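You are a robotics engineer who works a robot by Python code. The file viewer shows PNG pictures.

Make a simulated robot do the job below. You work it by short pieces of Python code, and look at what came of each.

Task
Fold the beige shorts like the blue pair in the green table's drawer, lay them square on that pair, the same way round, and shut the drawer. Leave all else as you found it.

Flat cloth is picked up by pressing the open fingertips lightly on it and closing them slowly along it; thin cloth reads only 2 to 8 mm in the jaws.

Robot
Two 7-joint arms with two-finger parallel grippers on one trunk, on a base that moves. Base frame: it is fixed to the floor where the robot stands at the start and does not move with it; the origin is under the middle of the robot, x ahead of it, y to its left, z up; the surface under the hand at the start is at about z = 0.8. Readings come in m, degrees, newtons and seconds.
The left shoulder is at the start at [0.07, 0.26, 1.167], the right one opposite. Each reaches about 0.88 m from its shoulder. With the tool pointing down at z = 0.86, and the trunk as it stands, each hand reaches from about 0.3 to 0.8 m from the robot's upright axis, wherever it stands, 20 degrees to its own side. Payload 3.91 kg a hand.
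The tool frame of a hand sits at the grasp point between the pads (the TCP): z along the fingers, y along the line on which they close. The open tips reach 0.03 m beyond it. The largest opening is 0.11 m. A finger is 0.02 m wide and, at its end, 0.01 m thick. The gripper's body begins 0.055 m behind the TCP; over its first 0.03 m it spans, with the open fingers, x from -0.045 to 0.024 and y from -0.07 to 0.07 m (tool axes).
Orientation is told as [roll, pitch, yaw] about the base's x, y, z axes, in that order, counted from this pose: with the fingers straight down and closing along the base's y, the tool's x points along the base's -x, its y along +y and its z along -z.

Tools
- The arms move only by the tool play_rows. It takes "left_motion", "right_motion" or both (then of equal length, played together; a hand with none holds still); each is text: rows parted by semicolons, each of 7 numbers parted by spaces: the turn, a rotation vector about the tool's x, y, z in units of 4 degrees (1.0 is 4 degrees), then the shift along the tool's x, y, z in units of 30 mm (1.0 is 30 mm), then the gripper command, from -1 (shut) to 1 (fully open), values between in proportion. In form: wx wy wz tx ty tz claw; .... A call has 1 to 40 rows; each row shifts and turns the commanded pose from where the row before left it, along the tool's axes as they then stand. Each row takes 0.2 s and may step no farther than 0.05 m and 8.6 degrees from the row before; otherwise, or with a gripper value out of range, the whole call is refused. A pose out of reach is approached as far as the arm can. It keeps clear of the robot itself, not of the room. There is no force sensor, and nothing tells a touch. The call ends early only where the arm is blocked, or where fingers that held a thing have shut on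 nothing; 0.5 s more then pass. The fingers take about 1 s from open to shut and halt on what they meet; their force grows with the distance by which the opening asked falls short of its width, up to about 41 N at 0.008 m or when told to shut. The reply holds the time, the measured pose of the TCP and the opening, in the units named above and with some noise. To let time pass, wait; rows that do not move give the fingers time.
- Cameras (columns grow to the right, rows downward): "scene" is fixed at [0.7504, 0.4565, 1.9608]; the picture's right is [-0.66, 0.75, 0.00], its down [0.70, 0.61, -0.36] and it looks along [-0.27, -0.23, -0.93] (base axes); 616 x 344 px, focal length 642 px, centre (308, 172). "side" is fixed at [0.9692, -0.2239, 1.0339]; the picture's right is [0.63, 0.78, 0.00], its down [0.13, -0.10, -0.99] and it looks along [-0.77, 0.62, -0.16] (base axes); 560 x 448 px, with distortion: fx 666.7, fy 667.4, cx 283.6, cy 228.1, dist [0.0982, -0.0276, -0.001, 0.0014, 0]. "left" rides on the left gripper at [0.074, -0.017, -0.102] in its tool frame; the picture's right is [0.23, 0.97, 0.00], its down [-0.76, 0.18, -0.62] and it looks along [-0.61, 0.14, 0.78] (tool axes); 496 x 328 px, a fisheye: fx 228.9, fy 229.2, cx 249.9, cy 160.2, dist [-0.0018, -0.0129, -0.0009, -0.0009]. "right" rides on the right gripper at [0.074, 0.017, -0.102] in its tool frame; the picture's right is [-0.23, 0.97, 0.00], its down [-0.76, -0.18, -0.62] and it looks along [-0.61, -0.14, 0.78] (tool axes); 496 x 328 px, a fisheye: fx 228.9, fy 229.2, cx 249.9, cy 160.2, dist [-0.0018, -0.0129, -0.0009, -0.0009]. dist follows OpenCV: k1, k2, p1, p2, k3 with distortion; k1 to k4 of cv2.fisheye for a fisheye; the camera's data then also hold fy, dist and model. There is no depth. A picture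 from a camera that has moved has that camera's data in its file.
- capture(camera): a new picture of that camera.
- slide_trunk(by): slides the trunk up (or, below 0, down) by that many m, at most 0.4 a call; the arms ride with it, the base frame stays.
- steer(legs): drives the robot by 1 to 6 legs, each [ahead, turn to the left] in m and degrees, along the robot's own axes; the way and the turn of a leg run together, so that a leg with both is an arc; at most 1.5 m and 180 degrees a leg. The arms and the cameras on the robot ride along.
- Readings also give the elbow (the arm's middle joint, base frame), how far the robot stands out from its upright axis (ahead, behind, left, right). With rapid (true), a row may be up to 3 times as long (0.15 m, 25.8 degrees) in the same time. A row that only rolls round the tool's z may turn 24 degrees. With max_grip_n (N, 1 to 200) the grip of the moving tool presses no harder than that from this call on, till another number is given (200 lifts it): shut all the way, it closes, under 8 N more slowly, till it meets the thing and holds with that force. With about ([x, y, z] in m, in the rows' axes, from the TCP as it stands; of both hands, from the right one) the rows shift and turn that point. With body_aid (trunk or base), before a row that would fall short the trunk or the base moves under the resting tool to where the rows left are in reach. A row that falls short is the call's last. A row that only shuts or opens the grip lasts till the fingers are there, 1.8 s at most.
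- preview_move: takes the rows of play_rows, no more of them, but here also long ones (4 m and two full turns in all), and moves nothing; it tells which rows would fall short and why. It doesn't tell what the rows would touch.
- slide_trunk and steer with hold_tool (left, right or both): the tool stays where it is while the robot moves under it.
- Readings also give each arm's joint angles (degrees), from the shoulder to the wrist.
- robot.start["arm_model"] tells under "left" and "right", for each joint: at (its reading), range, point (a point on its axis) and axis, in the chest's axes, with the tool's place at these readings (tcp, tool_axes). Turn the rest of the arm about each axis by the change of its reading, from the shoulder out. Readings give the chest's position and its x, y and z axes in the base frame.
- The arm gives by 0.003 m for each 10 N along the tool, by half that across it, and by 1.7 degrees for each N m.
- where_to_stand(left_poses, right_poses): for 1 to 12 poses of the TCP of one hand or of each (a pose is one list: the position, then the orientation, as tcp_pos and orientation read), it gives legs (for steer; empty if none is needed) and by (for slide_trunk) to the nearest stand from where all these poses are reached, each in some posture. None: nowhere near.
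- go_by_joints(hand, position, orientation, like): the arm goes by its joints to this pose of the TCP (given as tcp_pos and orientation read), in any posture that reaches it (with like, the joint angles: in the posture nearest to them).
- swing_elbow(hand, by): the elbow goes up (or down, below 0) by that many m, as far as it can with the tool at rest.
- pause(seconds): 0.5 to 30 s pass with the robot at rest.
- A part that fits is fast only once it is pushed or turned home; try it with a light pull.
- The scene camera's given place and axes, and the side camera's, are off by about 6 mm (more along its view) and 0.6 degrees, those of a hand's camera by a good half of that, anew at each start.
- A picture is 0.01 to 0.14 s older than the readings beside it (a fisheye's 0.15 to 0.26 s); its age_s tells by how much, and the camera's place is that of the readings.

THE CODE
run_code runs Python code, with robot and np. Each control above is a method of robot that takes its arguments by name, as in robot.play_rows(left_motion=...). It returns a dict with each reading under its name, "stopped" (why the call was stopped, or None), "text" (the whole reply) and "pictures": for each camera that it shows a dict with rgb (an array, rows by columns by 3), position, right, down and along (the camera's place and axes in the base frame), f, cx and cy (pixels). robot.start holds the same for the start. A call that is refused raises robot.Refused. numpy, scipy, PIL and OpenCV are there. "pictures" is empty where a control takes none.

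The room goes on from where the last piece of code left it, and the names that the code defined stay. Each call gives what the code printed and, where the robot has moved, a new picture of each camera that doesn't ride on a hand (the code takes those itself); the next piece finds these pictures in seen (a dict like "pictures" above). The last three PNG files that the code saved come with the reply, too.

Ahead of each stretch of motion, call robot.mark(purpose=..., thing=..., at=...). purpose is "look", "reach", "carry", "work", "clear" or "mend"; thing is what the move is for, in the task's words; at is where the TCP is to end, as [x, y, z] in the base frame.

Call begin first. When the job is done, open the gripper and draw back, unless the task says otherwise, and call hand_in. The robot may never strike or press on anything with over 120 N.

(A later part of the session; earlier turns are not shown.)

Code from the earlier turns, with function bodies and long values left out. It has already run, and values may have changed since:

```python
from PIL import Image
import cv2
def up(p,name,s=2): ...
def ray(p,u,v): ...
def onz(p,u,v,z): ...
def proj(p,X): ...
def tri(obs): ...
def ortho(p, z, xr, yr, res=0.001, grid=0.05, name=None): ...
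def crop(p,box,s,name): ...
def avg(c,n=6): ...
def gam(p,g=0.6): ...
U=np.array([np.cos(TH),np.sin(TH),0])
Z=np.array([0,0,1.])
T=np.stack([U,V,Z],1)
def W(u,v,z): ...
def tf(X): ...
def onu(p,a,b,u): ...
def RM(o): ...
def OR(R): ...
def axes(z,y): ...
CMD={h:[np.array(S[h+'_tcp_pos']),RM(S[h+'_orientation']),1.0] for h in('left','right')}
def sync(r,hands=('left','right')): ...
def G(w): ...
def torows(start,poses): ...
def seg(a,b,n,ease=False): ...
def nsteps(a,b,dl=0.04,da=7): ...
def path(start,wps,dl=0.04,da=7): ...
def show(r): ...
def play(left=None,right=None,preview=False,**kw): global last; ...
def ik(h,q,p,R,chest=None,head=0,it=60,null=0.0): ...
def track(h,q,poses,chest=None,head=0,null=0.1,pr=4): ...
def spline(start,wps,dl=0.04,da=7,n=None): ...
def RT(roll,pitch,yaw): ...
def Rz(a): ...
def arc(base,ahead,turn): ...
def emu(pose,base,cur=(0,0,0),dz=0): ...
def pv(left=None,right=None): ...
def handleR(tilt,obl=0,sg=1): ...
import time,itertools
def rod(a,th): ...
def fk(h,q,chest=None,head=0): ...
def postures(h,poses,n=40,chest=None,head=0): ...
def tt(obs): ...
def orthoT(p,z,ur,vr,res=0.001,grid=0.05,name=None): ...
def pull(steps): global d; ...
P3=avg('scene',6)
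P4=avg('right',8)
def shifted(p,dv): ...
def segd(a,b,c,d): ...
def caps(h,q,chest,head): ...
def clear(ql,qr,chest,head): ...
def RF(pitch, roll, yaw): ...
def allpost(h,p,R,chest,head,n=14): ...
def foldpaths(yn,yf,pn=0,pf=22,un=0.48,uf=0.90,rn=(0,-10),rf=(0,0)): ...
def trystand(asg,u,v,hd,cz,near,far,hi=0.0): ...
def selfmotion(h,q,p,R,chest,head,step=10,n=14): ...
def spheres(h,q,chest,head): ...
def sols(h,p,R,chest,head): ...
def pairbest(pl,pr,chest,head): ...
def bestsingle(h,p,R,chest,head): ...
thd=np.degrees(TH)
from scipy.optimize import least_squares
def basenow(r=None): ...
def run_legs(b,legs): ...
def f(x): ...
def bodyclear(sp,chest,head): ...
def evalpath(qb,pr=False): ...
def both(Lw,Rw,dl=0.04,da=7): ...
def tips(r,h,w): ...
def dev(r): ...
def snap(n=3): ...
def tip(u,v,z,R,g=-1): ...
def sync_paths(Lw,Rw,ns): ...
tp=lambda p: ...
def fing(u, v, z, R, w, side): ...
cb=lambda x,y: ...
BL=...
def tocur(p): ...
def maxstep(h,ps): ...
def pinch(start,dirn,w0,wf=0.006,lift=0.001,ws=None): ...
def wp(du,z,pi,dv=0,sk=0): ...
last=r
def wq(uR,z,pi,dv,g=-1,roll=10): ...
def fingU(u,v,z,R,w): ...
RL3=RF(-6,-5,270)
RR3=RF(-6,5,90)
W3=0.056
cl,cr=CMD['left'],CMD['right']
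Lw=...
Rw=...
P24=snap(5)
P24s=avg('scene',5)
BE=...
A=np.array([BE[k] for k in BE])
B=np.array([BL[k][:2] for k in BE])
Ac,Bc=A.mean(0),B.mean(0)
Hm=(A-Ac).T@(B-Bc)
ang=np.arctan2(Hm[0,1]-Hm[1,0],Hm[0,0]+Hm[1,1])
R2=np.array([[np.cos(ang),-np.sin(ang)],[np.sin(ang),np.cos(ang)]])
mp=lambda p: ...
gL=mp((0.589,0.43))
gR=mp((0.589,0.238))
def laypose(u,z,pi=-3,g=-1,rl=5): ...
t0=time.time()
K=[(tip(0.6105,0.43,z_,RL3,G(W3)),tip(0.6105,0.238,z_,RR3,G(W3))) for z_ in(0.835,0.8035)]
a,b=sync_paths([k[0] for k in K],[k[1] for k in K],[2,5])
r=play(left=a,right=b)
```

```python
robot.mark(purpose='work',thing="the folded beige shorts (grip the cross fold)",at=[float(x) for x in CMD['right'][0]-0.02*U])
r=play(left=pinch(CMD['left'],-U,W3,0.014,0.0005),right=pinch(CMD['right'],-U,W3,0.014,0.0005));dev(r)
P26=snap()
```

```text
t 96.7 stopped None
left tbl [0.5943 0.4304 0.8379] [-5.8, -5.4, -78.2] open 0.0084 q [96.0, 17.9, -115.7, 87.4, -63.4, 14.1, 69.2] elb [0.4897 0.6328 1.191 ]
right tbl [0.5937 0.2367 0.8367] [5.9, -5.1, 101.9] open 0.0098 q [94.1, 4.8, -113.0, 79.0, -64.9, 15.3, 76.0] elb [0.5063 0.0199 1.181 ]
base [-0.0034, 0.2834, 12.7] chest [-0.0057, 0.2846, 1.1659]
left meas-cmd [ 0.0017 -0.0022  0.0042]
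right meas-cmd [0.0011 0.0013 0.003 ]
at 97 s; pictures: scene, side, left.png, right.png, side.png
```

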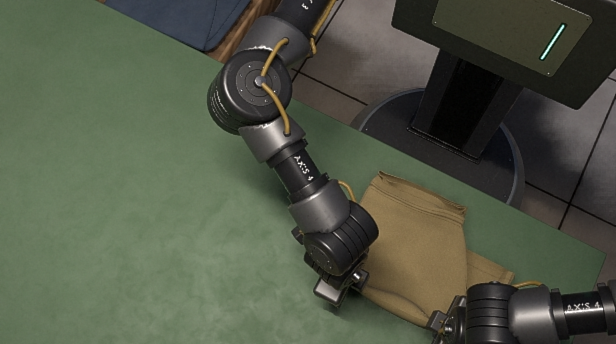

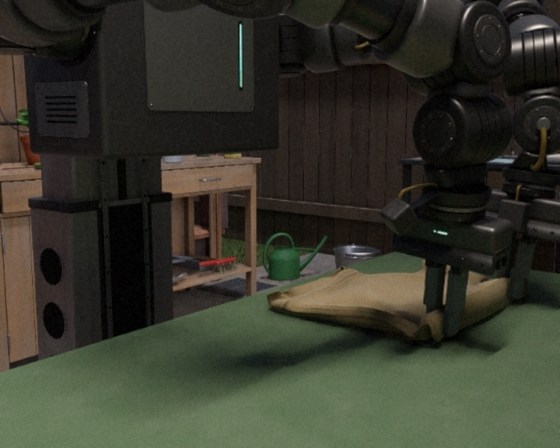

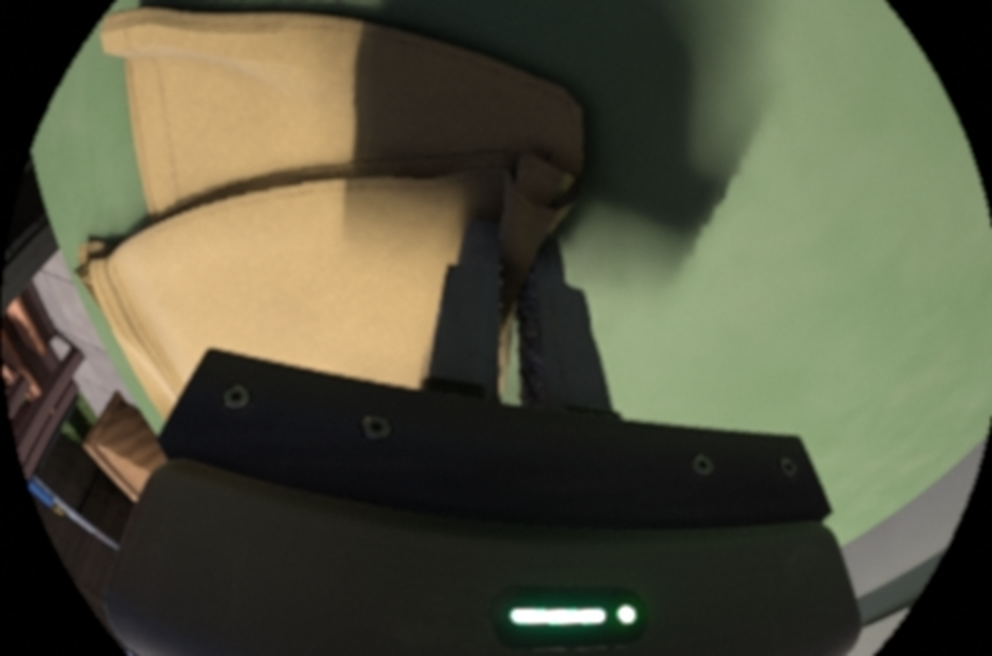

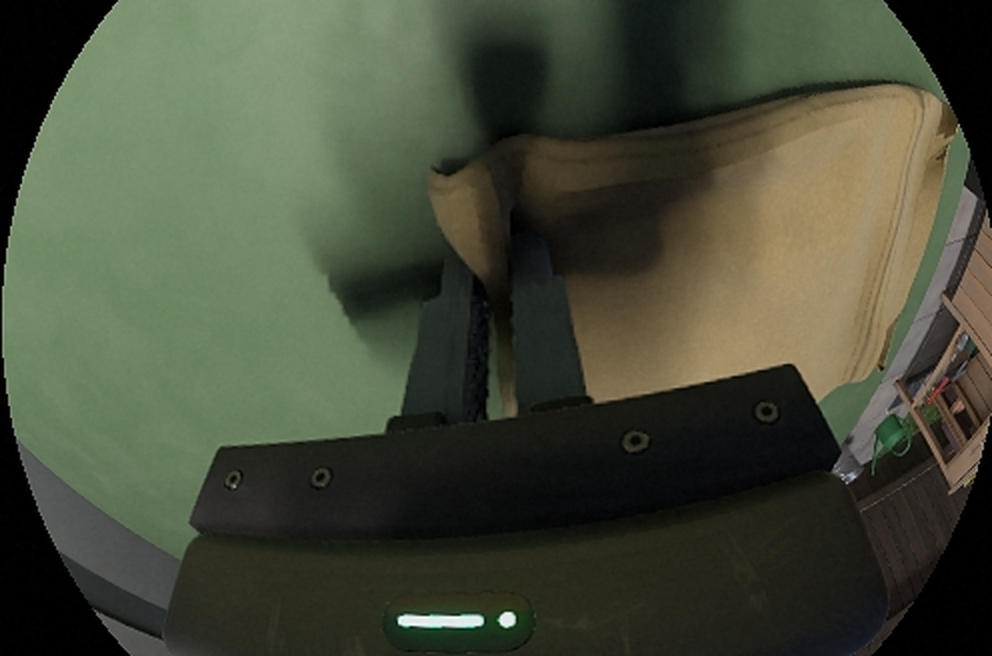

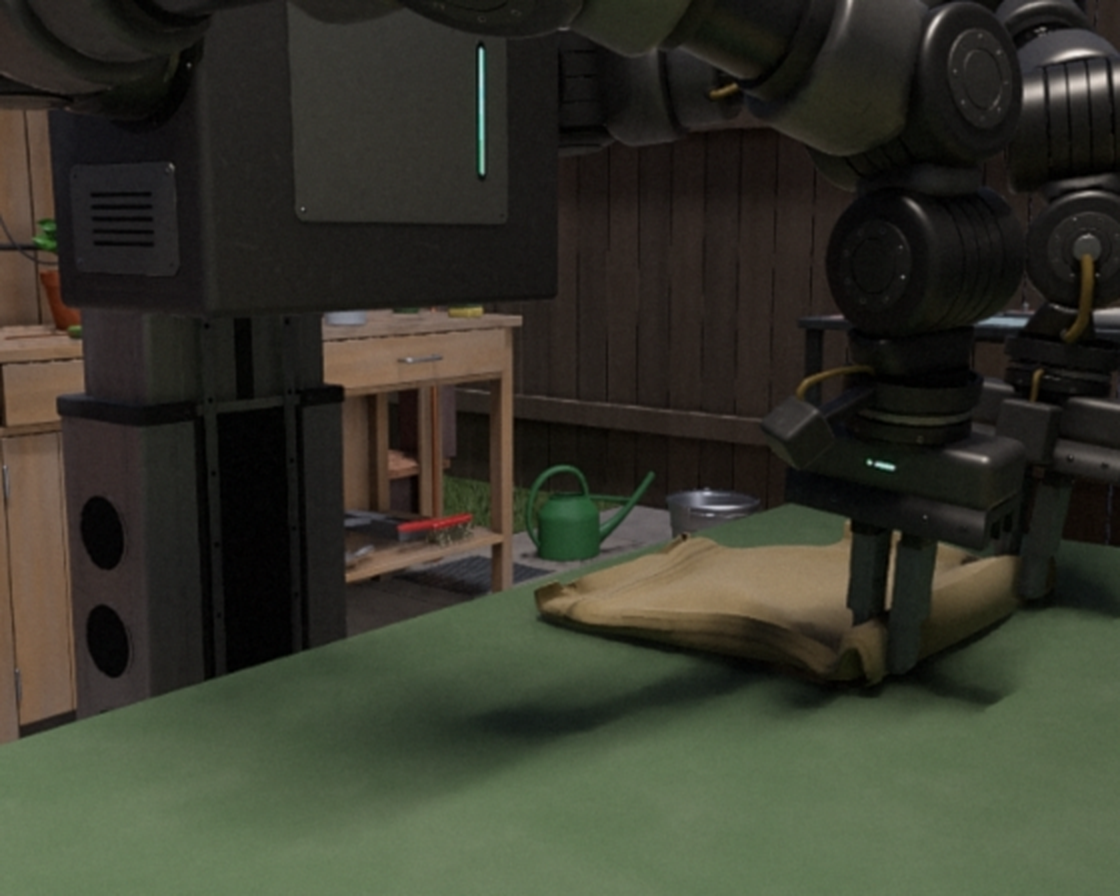

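```python
b0=(last['chest position'][0],last['chest position'][1],12.7)
SU,SV,STH=-0.28,-0.18,-30
c=W(SU,SV,0);bD=(c[0],c[1],STH+thd)
cl,cr=laypose(0.03,1.055,-8)
cl,cr=emu(cl,bD,b0),emu(cr,bD,b0);print(tf(tp(cl)),tf(tp(cr)))
def hp(u,z,pi): return tip(u,0.43,z,RF(pi,-5,270)),tip(u,0.238,z,RF(pi,5,90))
K=[hp(0.578,0.86,-7),hp(0.535,0.95,-10),hp(0.485,1.03,-9)]
a,b=sync_paths([k[0] for k in K]+[cl],[k[1] for k in K]+[cr],[4,4,4,8]);print(pv(left=a,right=b),maxstep('left',a),maxstep('right',b))
print([round(np.linalg.norm(tp(x)-tp(y)),3) for x,y in zip(a,b)])
def colclear(b):
    pts=np.array([[x,y,0] for x in(-0.19,-0.12,-0.03) for y in(-0.12,0,0.12)])@Rz(b[2]).T+np.array([b[0],b[1],0]);L=pts@T
    d1=np.linalg.norm(np.maximum(0,np.maximum(np.array([-0.10,-0.67])-L[:,:2],L[:,:2]-np.array([0.32,-0.2]))),axis=1)
    d2=np.linalg.norm(np.maximum(0,np.maximum(np.array([-0.14,-0.5])-L[:,:2],L[:,:2]-np.array([0.32,-0.37]))),axis=1)
    return min(d1.min(),d2.min())
def legclear(b,legs):
    m=9
    for a_,t_ in legs:
        for s in np.linspace(0,1,12): m=min(m,colclear(arc(b,a_*s,t_*s)))
        b=arc(b,a_,t_)
    return m
bn=basenow()
for a1,a3 in((-0.1,-0.05),(-0.2,0.0),(-0.3,0.0),(-0.25,0.05)):
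    def f(x):
        b_=run_legs(bn,[(a1,x[0]),(x[1],0),(a3,x[2])]);return[b_[0]-bD[0],b_[1]-bD[1],(b_[2]-bD[2])/100]
    x=least_squares(f,[60,-0.3,-90]).x;lg=[(a1,x[0]),(x[1],0),(a3,x[2])];print(np.round(lg,3).tolist(),legclear(bn,lg))
```

```text
[0.4065 0.2854 1.055 ] [0.5105 0.124  1.055 ]
every row is in reach (np.float64(0.030194806280008313), np.float64(4.948735604542782)) (np.float64(0.029511087927024213), np.float64(4.943020712321922))
[np.float64(0.192), np.float64(0.192), np.float64(0.192), np.float64(0.192), np.float64(0.192), np.float64(0.192), np.float64(0.192), np.float64(0.192), np.float64(0.192), np.float64(0.192), np.float64(0.192), np.float64(0.192), np.float64(0.192), np.float64(0.191), np.float64(0.19), np.float64(0.189), np.float64(0.188), np.float64(0.188), np.float64(0.189), np.float64(0.192)]
[[-0.1, 61.261], [-0.449, 0.0], [-0.05, -91.924]] 0.017607483082799042
[[-0.2, 63.18], [-0.397, 0.0], [0.0, -93.843]] 0.050390266285738276
[[-0.3, 69.53], [-0.313, 0.0], [0.0, -100.193]] 0.05631366471843751
[[-0.25, 62.263], [-0.388, 0.0], [0.05, -92.926]] 0.0818337792075055
at 97 s; pictures: scene, side
```

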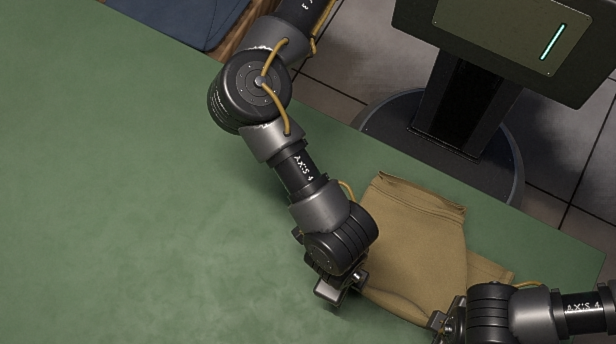

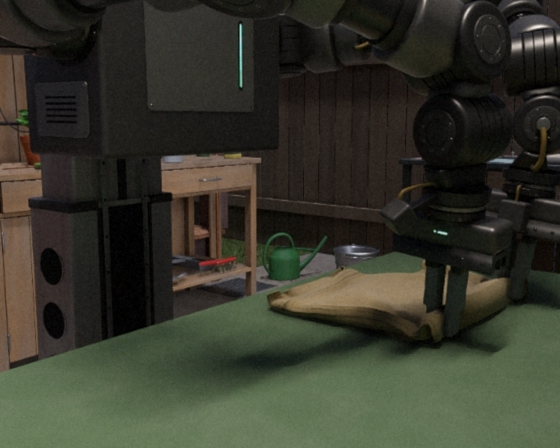

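```python
robot.mark(purpose='carry',thing="the folded beige shorts",at=[float(x) for x in laypose(0.211,0.70)[1][0]])
r=play(left=a,right=b);dev(r)
P27=snap()
```

```text
t 101.2 stopped None
left tbl [0.4097 0.2878 1.0844] [-8.2, -4.7, -45.3] open 0.0078 q [124.1, 9.2, -92.4, 121.1, -63.0, 30.1, 153.0] elb [0.436  0.5727 1.378 ]
right tbl [0.5169 0.1233 1.0836] [8.0, -5.5, 134.7] open 0.0087 q [130.2, 19.9, -116.2, 106.8, -69.3, 42.4, 51.2] elb [ 0.4154 -0.0804  1.391 ]
base [-0.0034, 0.2834, 12.7] chest [-0.0042, 0.2843, 1.1663]
left meas-cmd [ 0.0009 -0.002  -0.0002]
right meas-cmd [ 0.0015 -0.0006 -0.001 ]
at 103 s; pictures: scene, side, left.png, right.png, side.png
```

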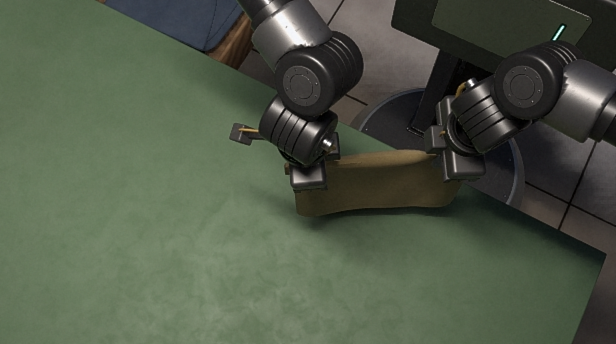

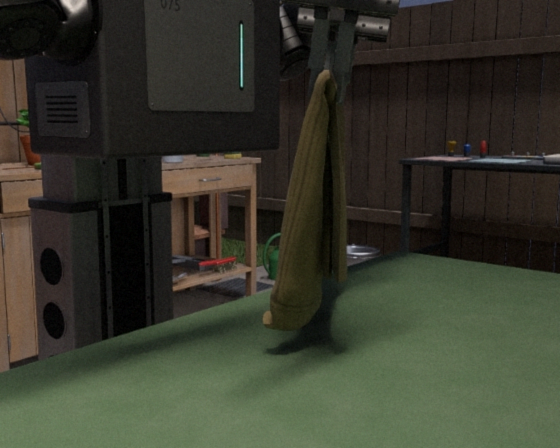

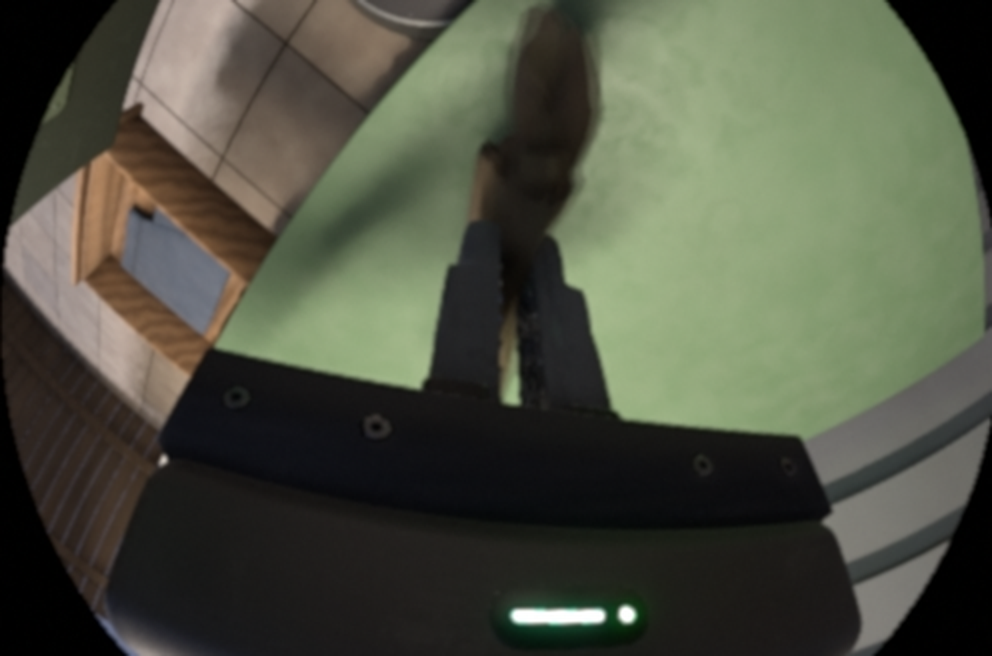

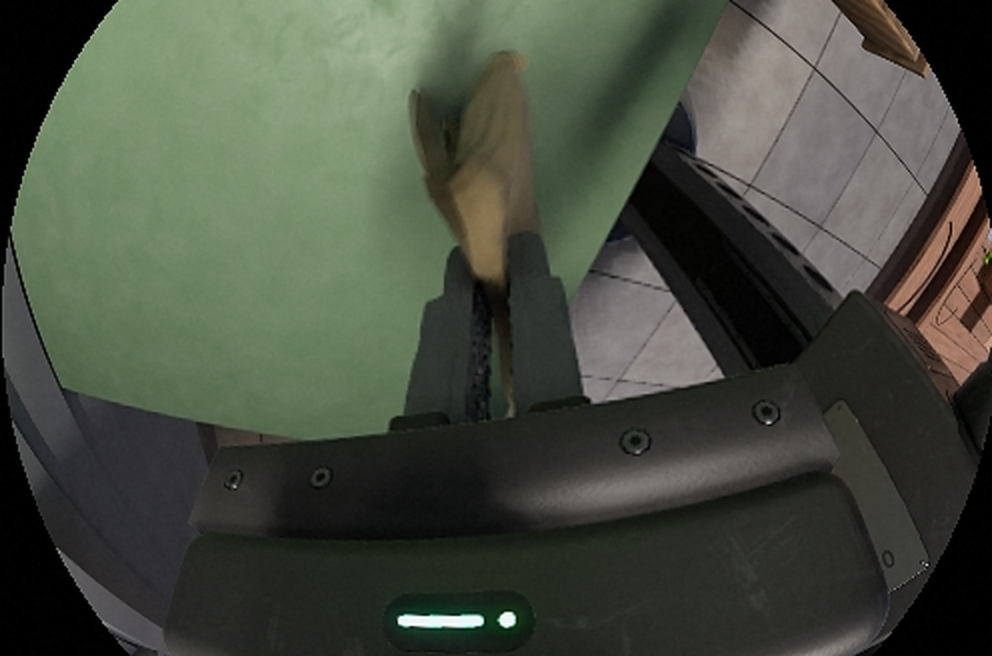

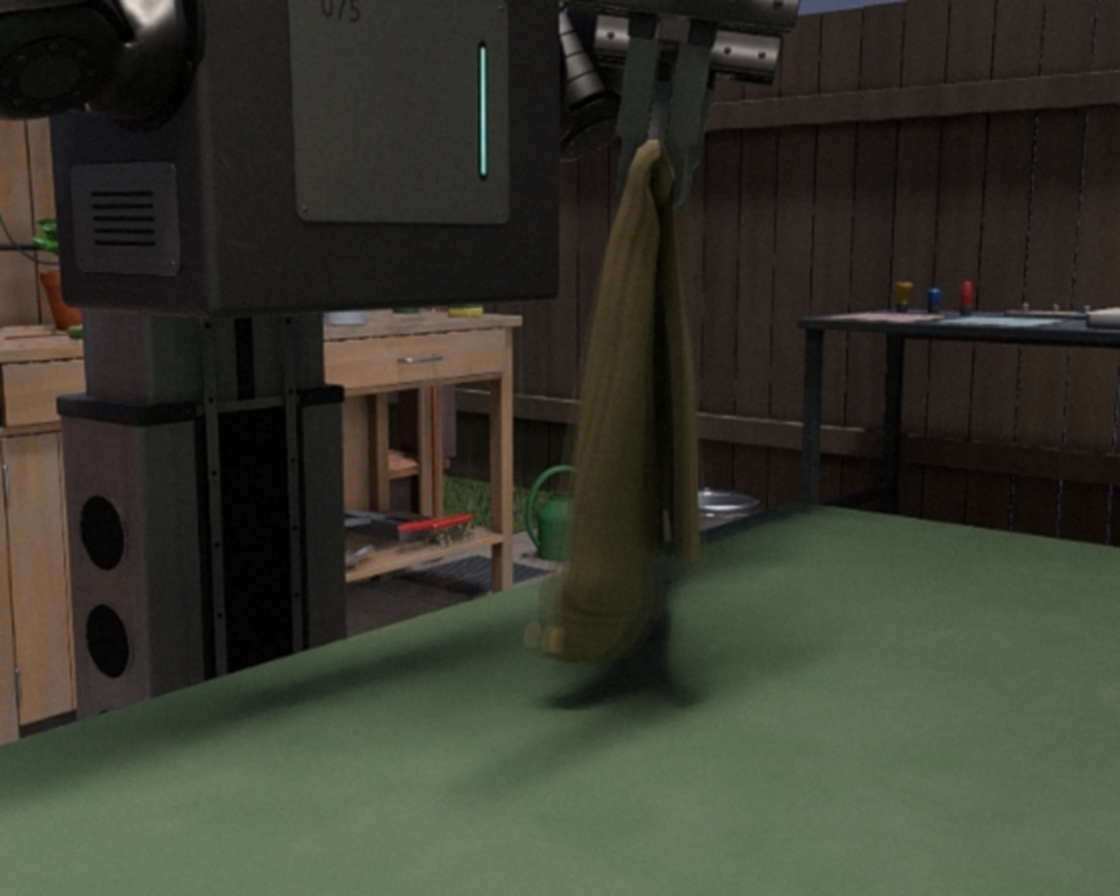

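```python
Ps=avg('side',4)
def onv(p,a_,b_,X0,n):
    o,d_=ray(p,a_,b_);return o+d_*((X0-o)@n)/(d_@n)
hl,hr=tp(CMD['left']),tp(CMD['right']);n_=(hl-hr)/np.linalg.norm(hl-hr);Xe=hr-0.04*n_
print([tf(onv(Ps,*q,Xe,n_)) for q in((325,70),(292,329),(341,281))],tf(onv(Ps,345,281,hr-0.02*n_,n_)))
def f(x):
    b_=run_legs(bn,[(-0.27,x[0]),(x[1],0),(0.07,x[2])]);return[b_[0]-bD[0],b_[1]-bD[1],(b_[2]-bD[2])/100]
x=least_squares(f,[60,-0.3,-90]).x;lg=[[-0.27,float(x[0])],[float(x[1]),0.0],[0.07,float(x[2])]];print(lg,legclear(bn,lg))
r=robot.steer(legs=lg);show(r);last=r;sync(r)
print(tf([*r['robot x, y, heading'][:2],0]),r['robot x, y, heading'][2]-thd)
P28=snap(1)
```

```text
[array([0.5351, 0.0923, 1.0759]), array([0.5101, 0.0762, 0.8282]), array([0.55  , 0.1018, 0.878 ])] [0.5421 0.1206 0.8731]
[[-0.27, 61.88866567681896], [-0.3839240587291643, 0.0], [0.07, -92.55190845524118]] 0.09422655274342691
t 114.9 stopped None
left tbl [ 0.0375 -0.3349  1.0843] [-8.2, -4.6, -73.7] open 0.0073 q [124.1, 9.3, -92.3, 121.2, -63.2, 30.3, 152.9] elb [ 0.1968 -0.0982  1.377 ]
right tbl [ 0.0525 -0.5313  1.0832] [8.1, -5.5, 106.4] open 0.0081 q [130.1, 19.9, -116.1, 106.8, -69.4, 42.3, 51.1] elb [-0.1331 -0.6628  1.391 ]
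base [-0.2384, -0.227, -16.1] chest [-0.2365, -0.2289, 1.1663]
[-0.2805 -0.1723  0.    ] -28.136757221577785
at 115 s; pictures: scene, side, left.png, right.png, side.png
```

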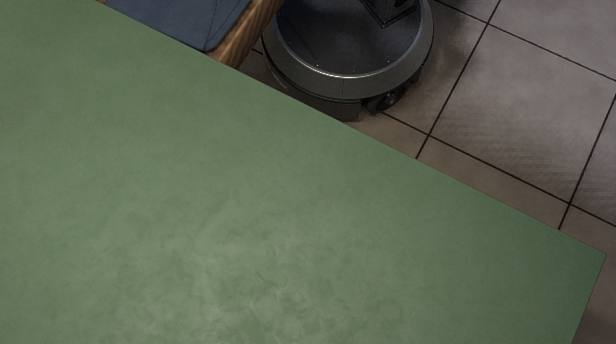

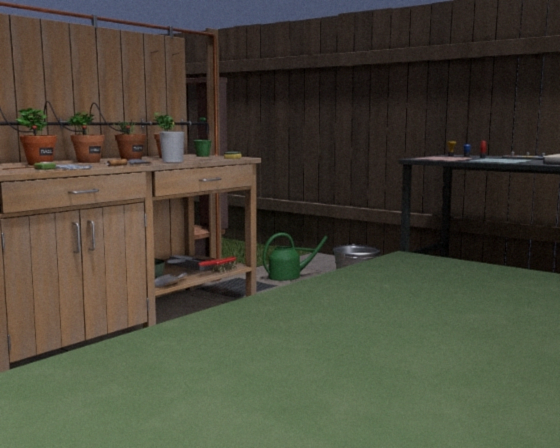

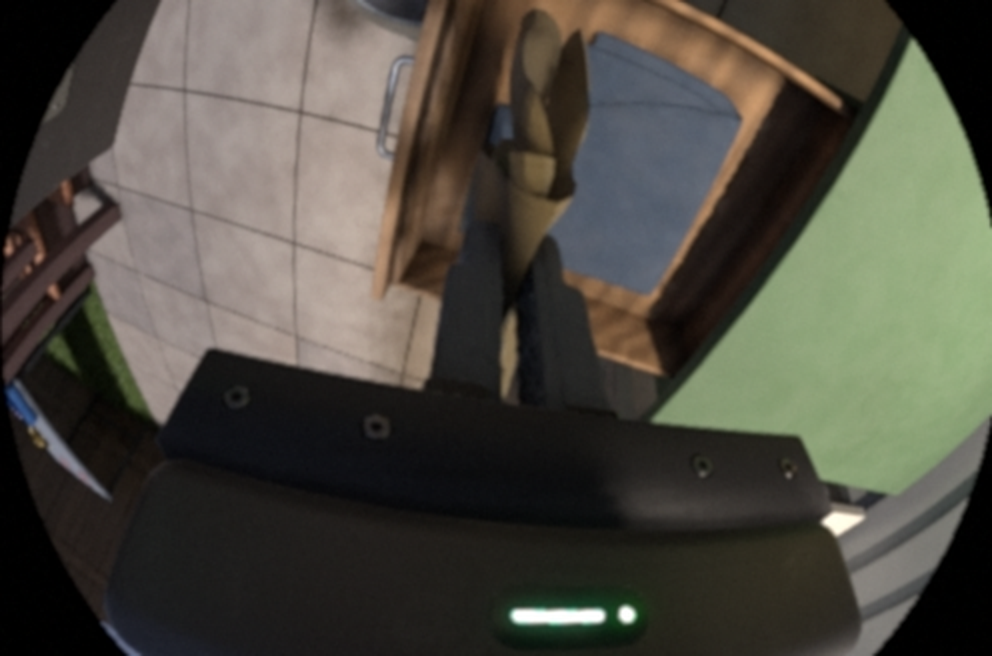

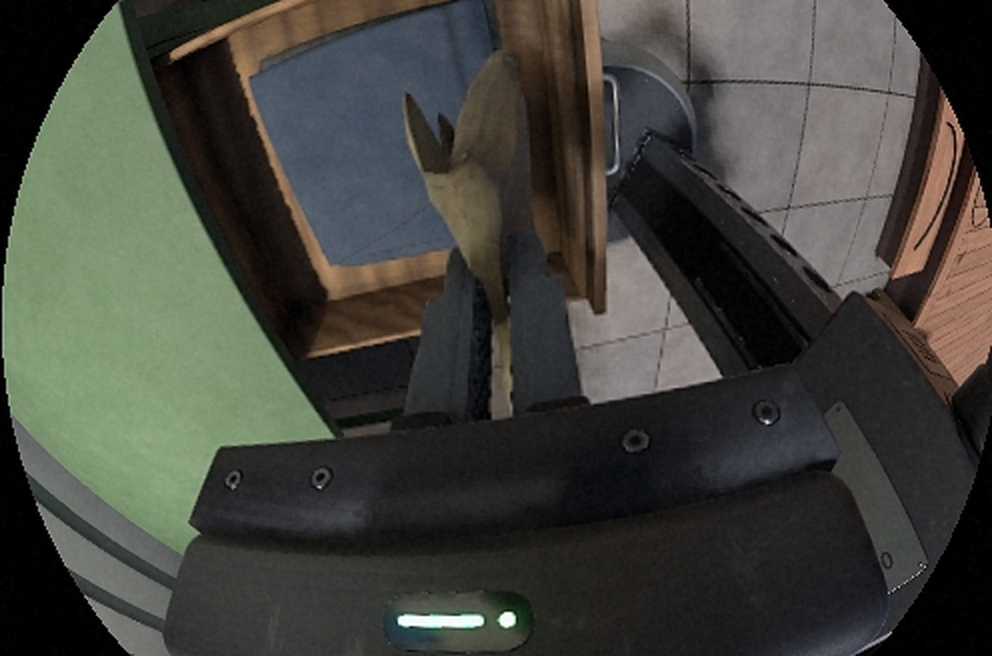

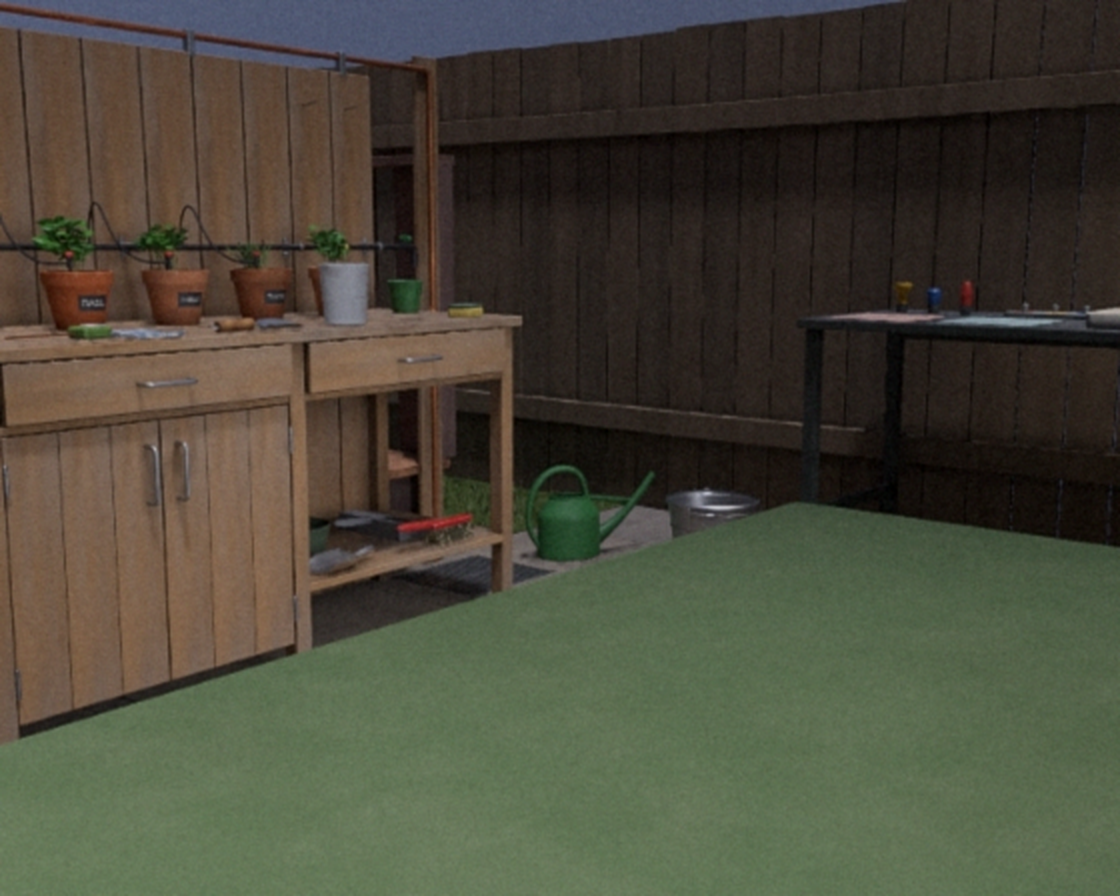

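```python
QL=avg('left',4);QR=avg('right',4)
orthoT(gam(QL,0.7),0.672,(-0.15,0.35),(-0.7,-0.2),0.0005,0.05,'a.png')
orthoT(gam(QR,0.7),0.672,(-0.15,0.35),(-0.7,-0.2),0.0005,0.05,'b.png')
print('fold_mid');tt([(QL,324,147),(QR,125,38),(P4,161.7,64.2)])
print('fold_out');tt([(QL,370.5,58),(QR,165.5,133),(P4,212,174),(P3,205,51)])
print('hem_low');tt([(QL,298.5,16),(P4,292.5,164.8)])
r=robot.capture(camera='left');print(r['left_opening'],r['right_opening'],r['time'])
```

```text
fold_mid
[ 0.2581 -0.5745  0.6703] [0.0007, 0.001, 0.0009]
fold_out
[ 0.2501 -0.3018  0.6664] [0.0025, 0.0007, 0.0013, 0.0035]
hem_low
[ 0.0617 -0.284   0.6653] [0.0009, 0.0009]
Traceback (most recent call last):
  File "code68", line 8, in <module>
    r=robot.capture(camera='left');print(r['left_opening'],r['right_opening'],r['time'])
                                         ~^^^^^^^^^^^^^^^^
KeyError: 'left_opening'
at 117 s; pictures: a.png, b.png
```

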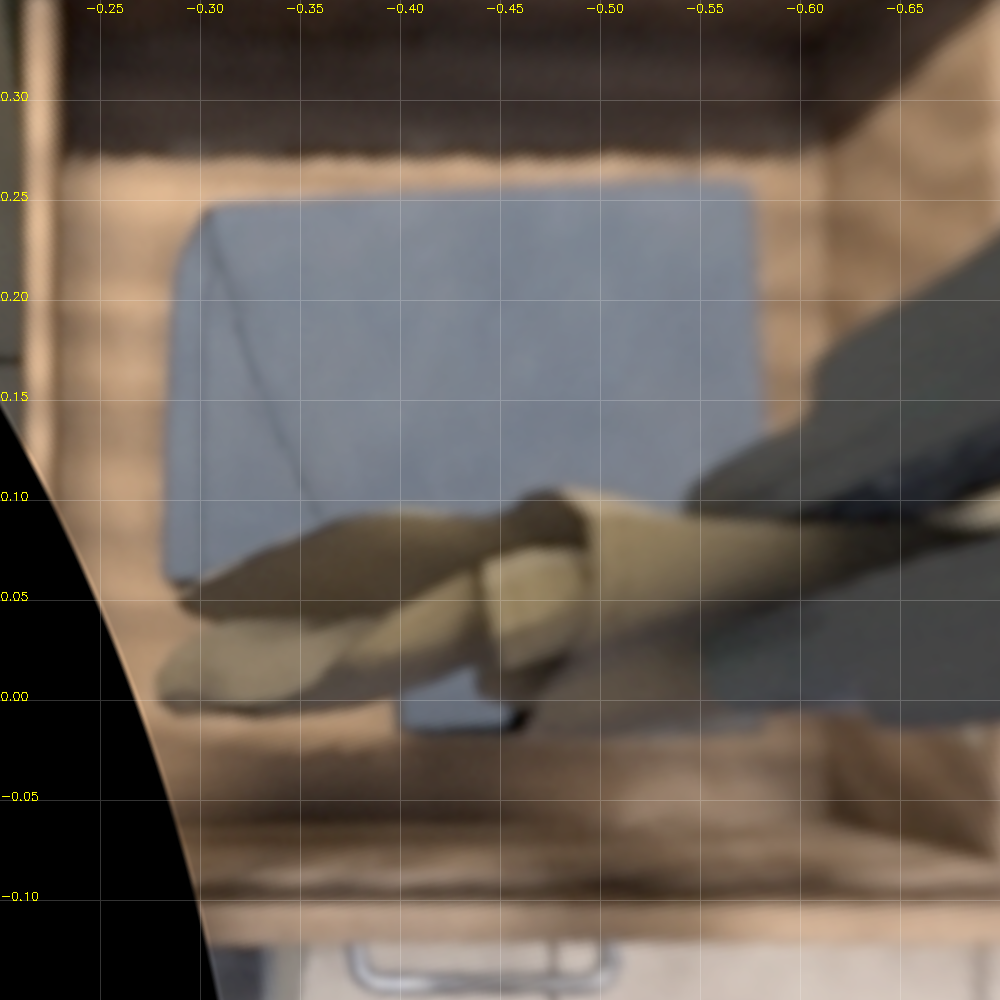

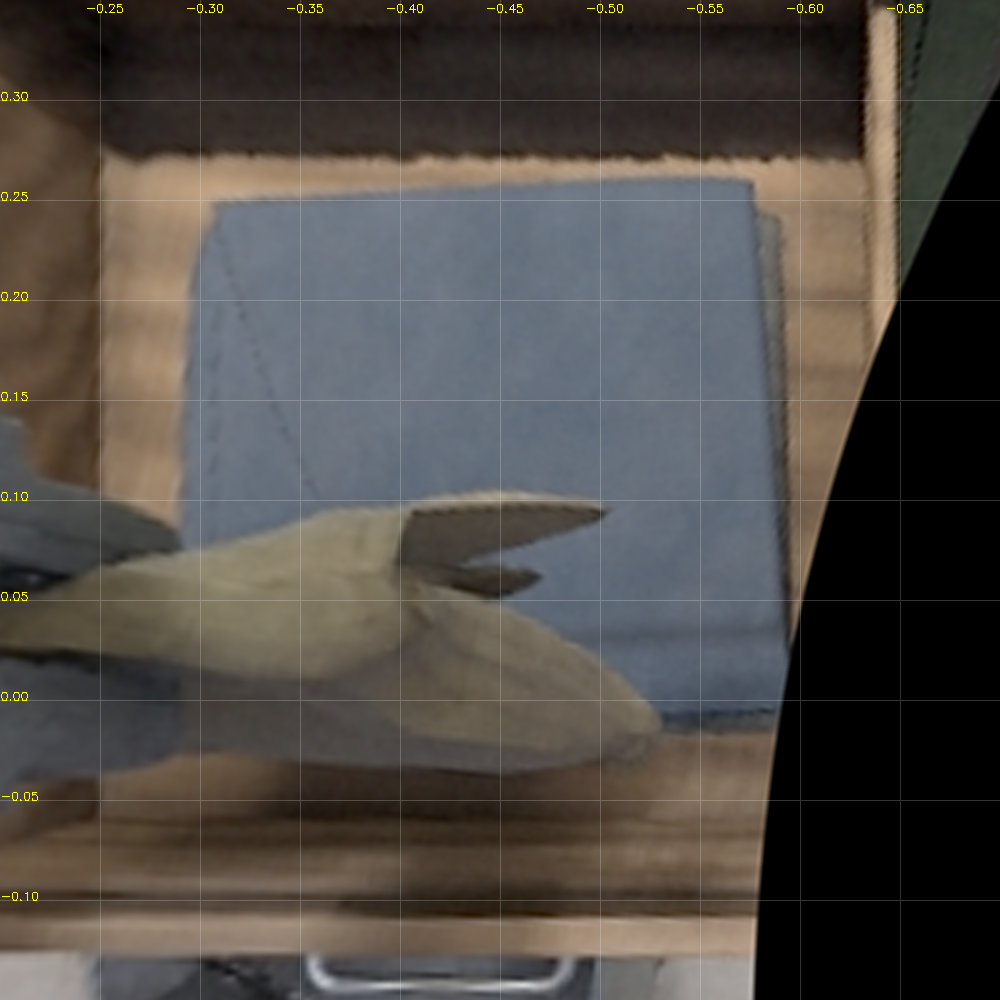

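```python
KP=[(0.0,0.975,-13),(-0.006,0.905,-17),(0.026,0.858,-18),(0.08,0.822,-18),(0.135,0.772,-16),(0.185,0.727,-12),(0.218,0.698,-8)]
K=[laypose(*k) for k in KP]
a,b=sync_paths([k[0] for k in K],[k[1] for k in K],[5,4,3,3,4,4,4]);print(pv(left=a,right=b),maxstep('left',a),maxstep('right',b))
print(tf(tp(a[-1])),tf(tp(b[-1])))
for p_ in(a[-1],b[-1]):
    print([tf(p_[0]+p_[1]@np.array([sx,sy,sz])).round(3).tolist() for sx in(0.024,) for sy in(-0.07,0.07) for sz in(-0.055,-0.085)],tf(p_[0]+p_[1]@np.array([0.1,0,-0.1])))
```

```text
every row is in reach (np.float64(0.022735497674260287), np.float64(1.1342434909231327)) (np.float64(0.022735606496421635), np.float64(1.1010194390971417))
[ 0.2144 -0.3479  0.698 ] [ 0.2215 -0.5397  0.698 ]
[[0.156, -0.318, 0.79], [0.16, -0.316, 0.819], [0.295, -0.315, 0.77], [0.299, -0.312, 0.8]] [ 0.2289 -0.2371  0.8181]
[[0.304, -0.568, 0.77], [0.308, -0.57, 0.8], [0.165, -0.574, 0.789], [0.169, -0.577, 0.819]] [ 0.2433 -0.6504  0.817 ]
at 117 s; pictures: scene, side
```

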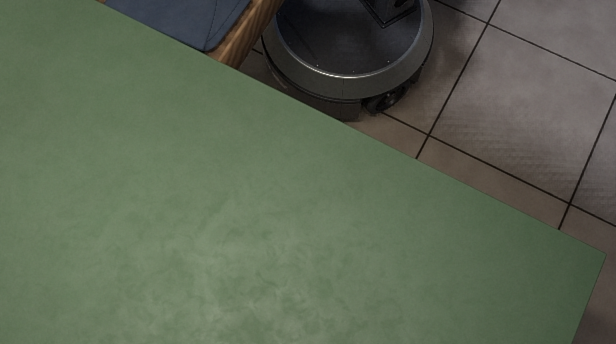

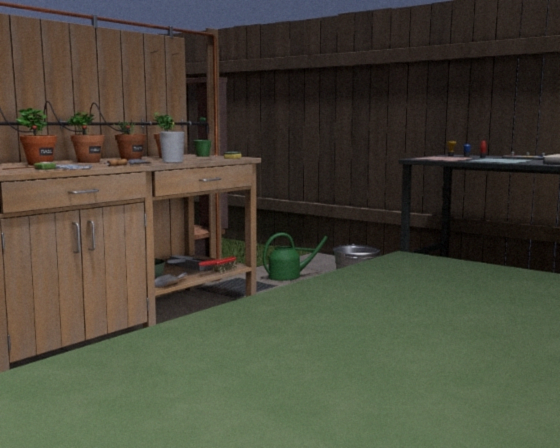

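```python
robot.mark(purpose='carry',thing="the folded beige shorts (onto the blue pair)",at=[float(x) for x in b[-1][0]])
r=play(left=a[:17],right=b[:17]);dev(r)
P29={c:avg(c,3) for c in('left','right','scene')}
up(gam(P29['left'],0.7),'left.png');up(gam(P29['right'],0.7),'right.png');crop(gam(P29['scene'],0.7),(60,0,300,100),5,'a.png')
```

```text
t 121.3 stopped None
left tbl [ 0.1143 -0.3493  0.8249] [-17.5, -4.4, -75.7] open 0.0073 q [93.8, 10.2, -115.2, 102.0, -52.4, 11.4, 121.5] elb [ 0.2566 -0.1201  1.179 ]
right tbl [ 0.1222 -0.5459  0.8254] [17.0, -5.5, 104.5] open 0.0081 q [97.7, 4.8, -128.5, 75.1, -65.1, 31.7, 37.4] elb [-0.0087 -0.6208  1.199 ]
base [-0.2385, -0.227, -16.1] chest [-0.2364, -0.2286, 1.1675]
left meas-cmd [ 0.0002  0.0001 -0.0004]
right meas-cmd [0.001  0.0004 0.0001]
at 121 s; pictures: scene, side, left.png, right.png, a.png
```

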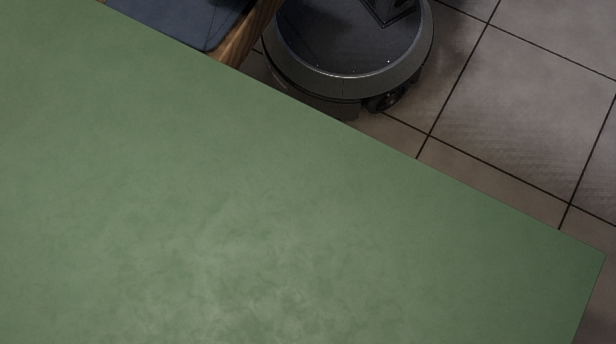

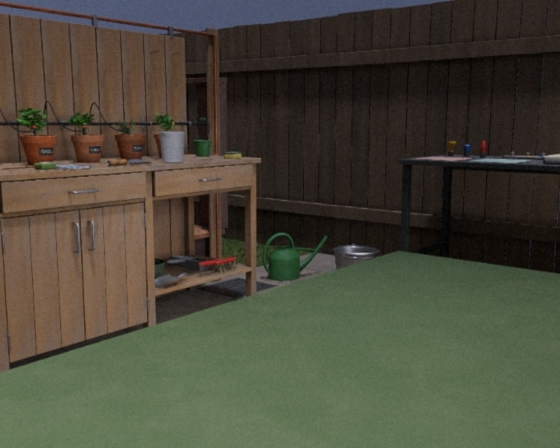

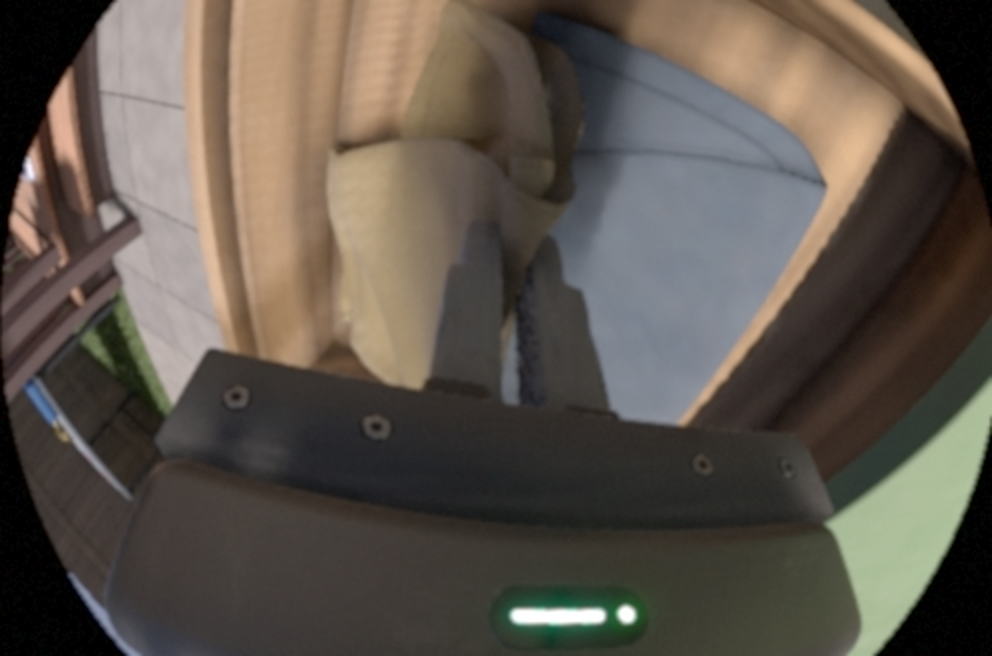

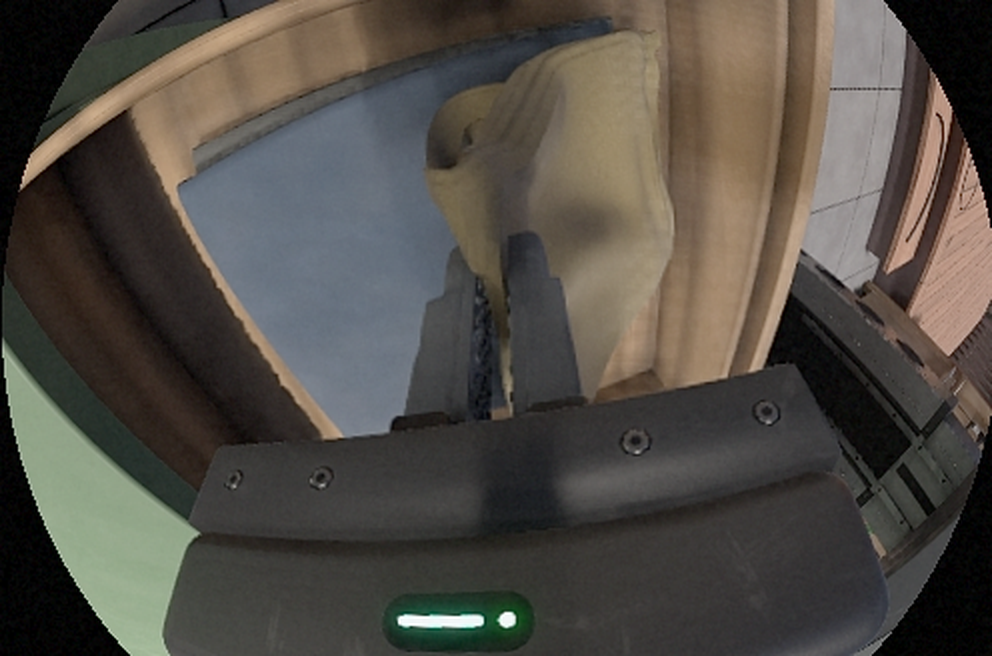

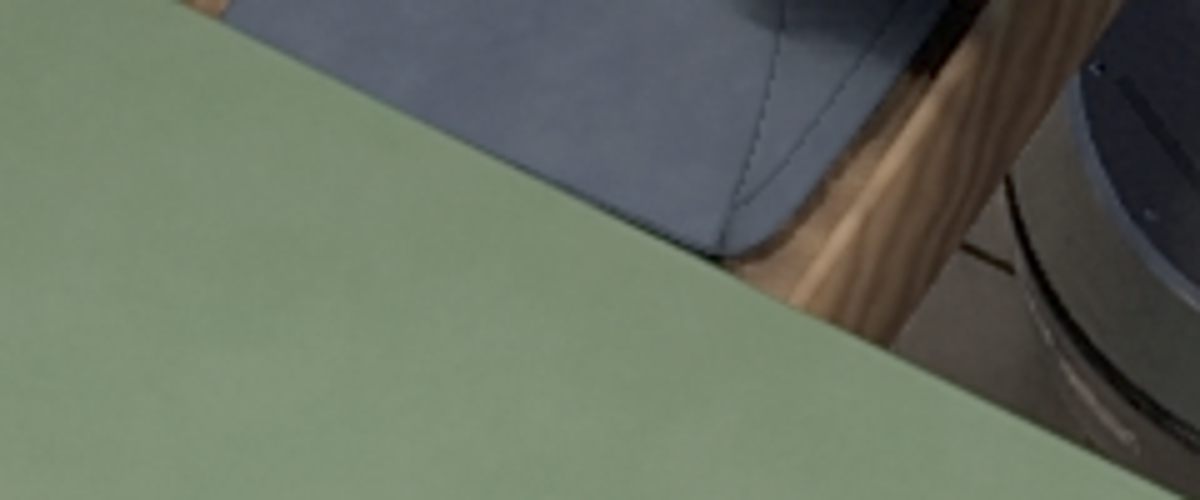

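```python
def outline(im,ur,vr,res):
    o=[BL[k] for k in('fold_mid','fold_out','hem_low','hem_top','waist_out','waist_mid')]
    for p_ in o: cv2.circle(im,(int((vr[1]-p_[1])/res),int((ur[1]-p_[0])/res)),5,(255,0,0),-1)
    return im
def dview(p,name,z=0.68):
    im=orthoT(gam(p,0.7),z,(-0.12,0.32),(-0.68,-0.2),0.0005,0.05);Image.fromarray(outline(im,(-0.12,0.32),(-0.68,-0.2),0.0005)).save(name)
dview(P29['left'],'a.png');dview(P29['right'],'b.png')
```

```text
at 121 s; pictures: a.png, b.png
```

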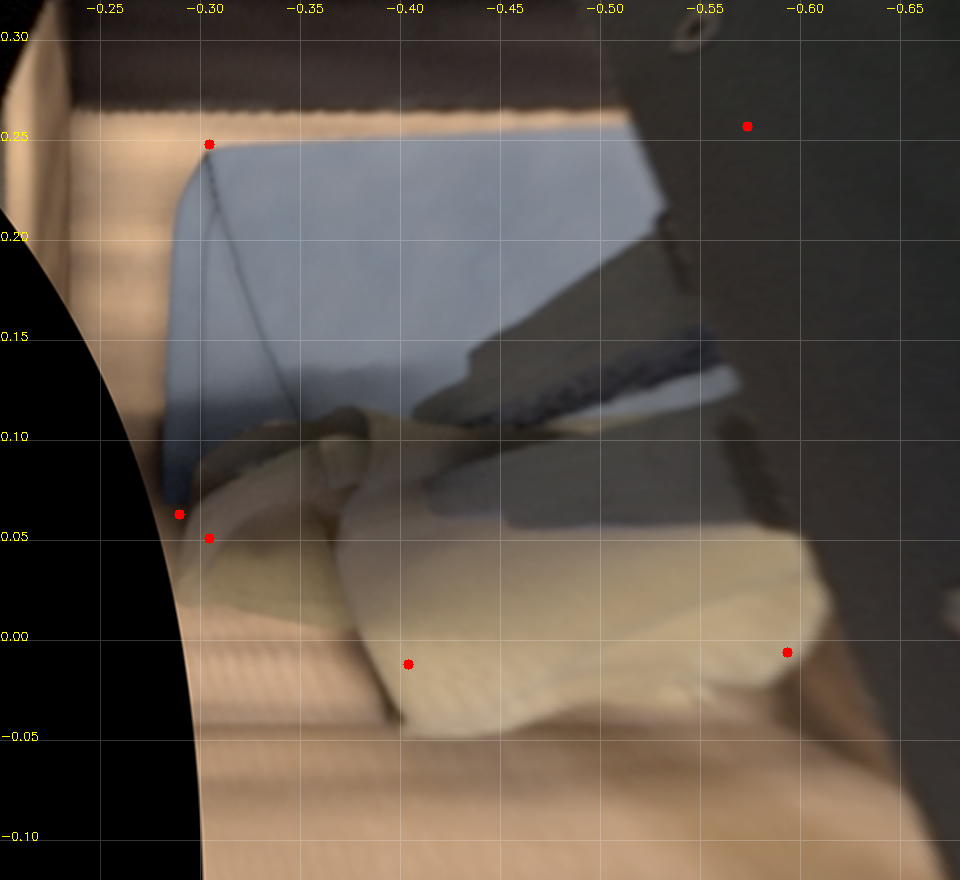

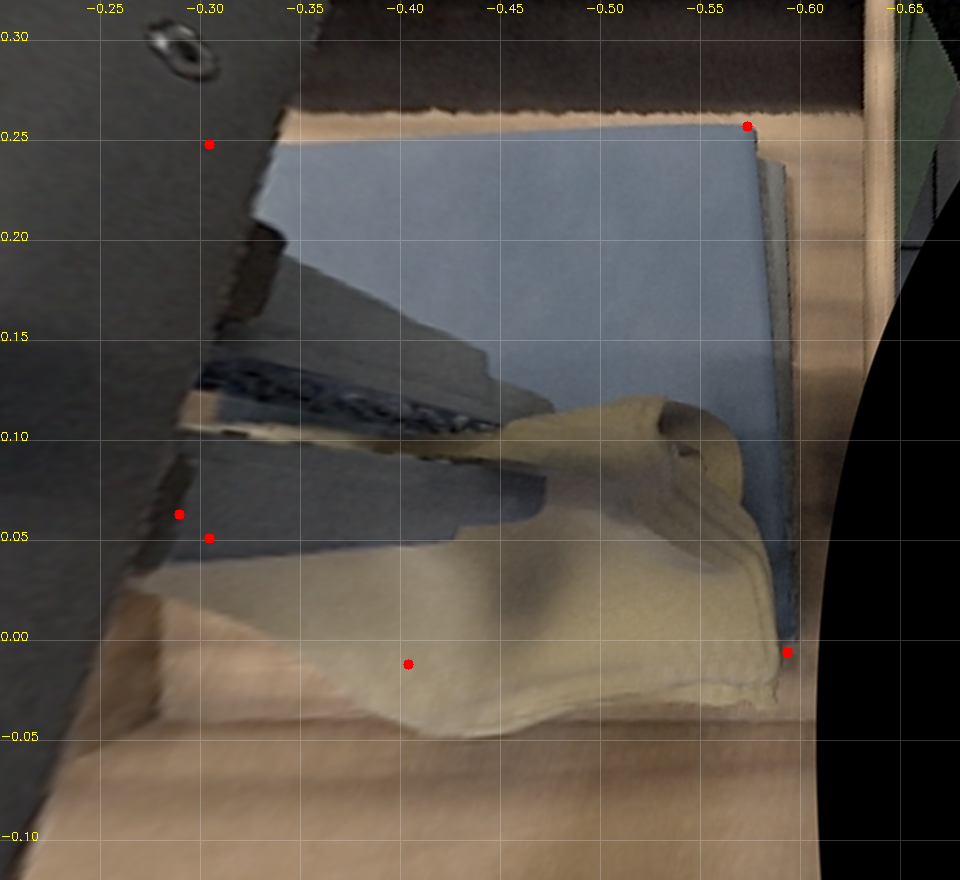

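```python
KP=[(0.14,0.768,-15),(0.186,0.727,-10),(0.218,0.699,-6)]
K=[laypose(*k) for k in KP]
a,b=sync_paths([k[0] for k in K],[k[1] for k in K],[2,4,4]);print(pv(left=a,right=b))
r=play(left=a,right=b);dev(r)
P30={c:avg(c,3) for c in('left','right','scene')}
dview(P30['left'],'a.png');dview(P30['right'],'b.png');up(gam(P30['right'],0.7),'right.png')
```

```text
every row is in reach
t 123.9 stopped None
left tbl [ 0.2174 -0.3457  0.7284] [-6.4, -4.8, -75.6] open 0.0073 q [86.4, 8.5, -124.0, 82.6, -49.0, 5.5, 105.8] elb [ 0.252  -0.1273  1.125 ]
right tbl [ 0.225  -0.5426  0.7292] [5.8, -5.2, 104.6] open 0.0081 q [80.9, -10.2, -136.3, 32.4, -58.2, 37.3, 23.3] elb [ 0.0204 -0.5279  1.086 ]
base [-0.2385, -0.227, -16.1] chest [-0.2364, -0.2285, 1.1663]
left meas-cmd [-0.0002 -0.0004 -0.0003]
right meas-cmd [ 0.0003 -0.0002  0.0005]
at 124 s; pictures: scene, side, a.png, b.png, right.png
```

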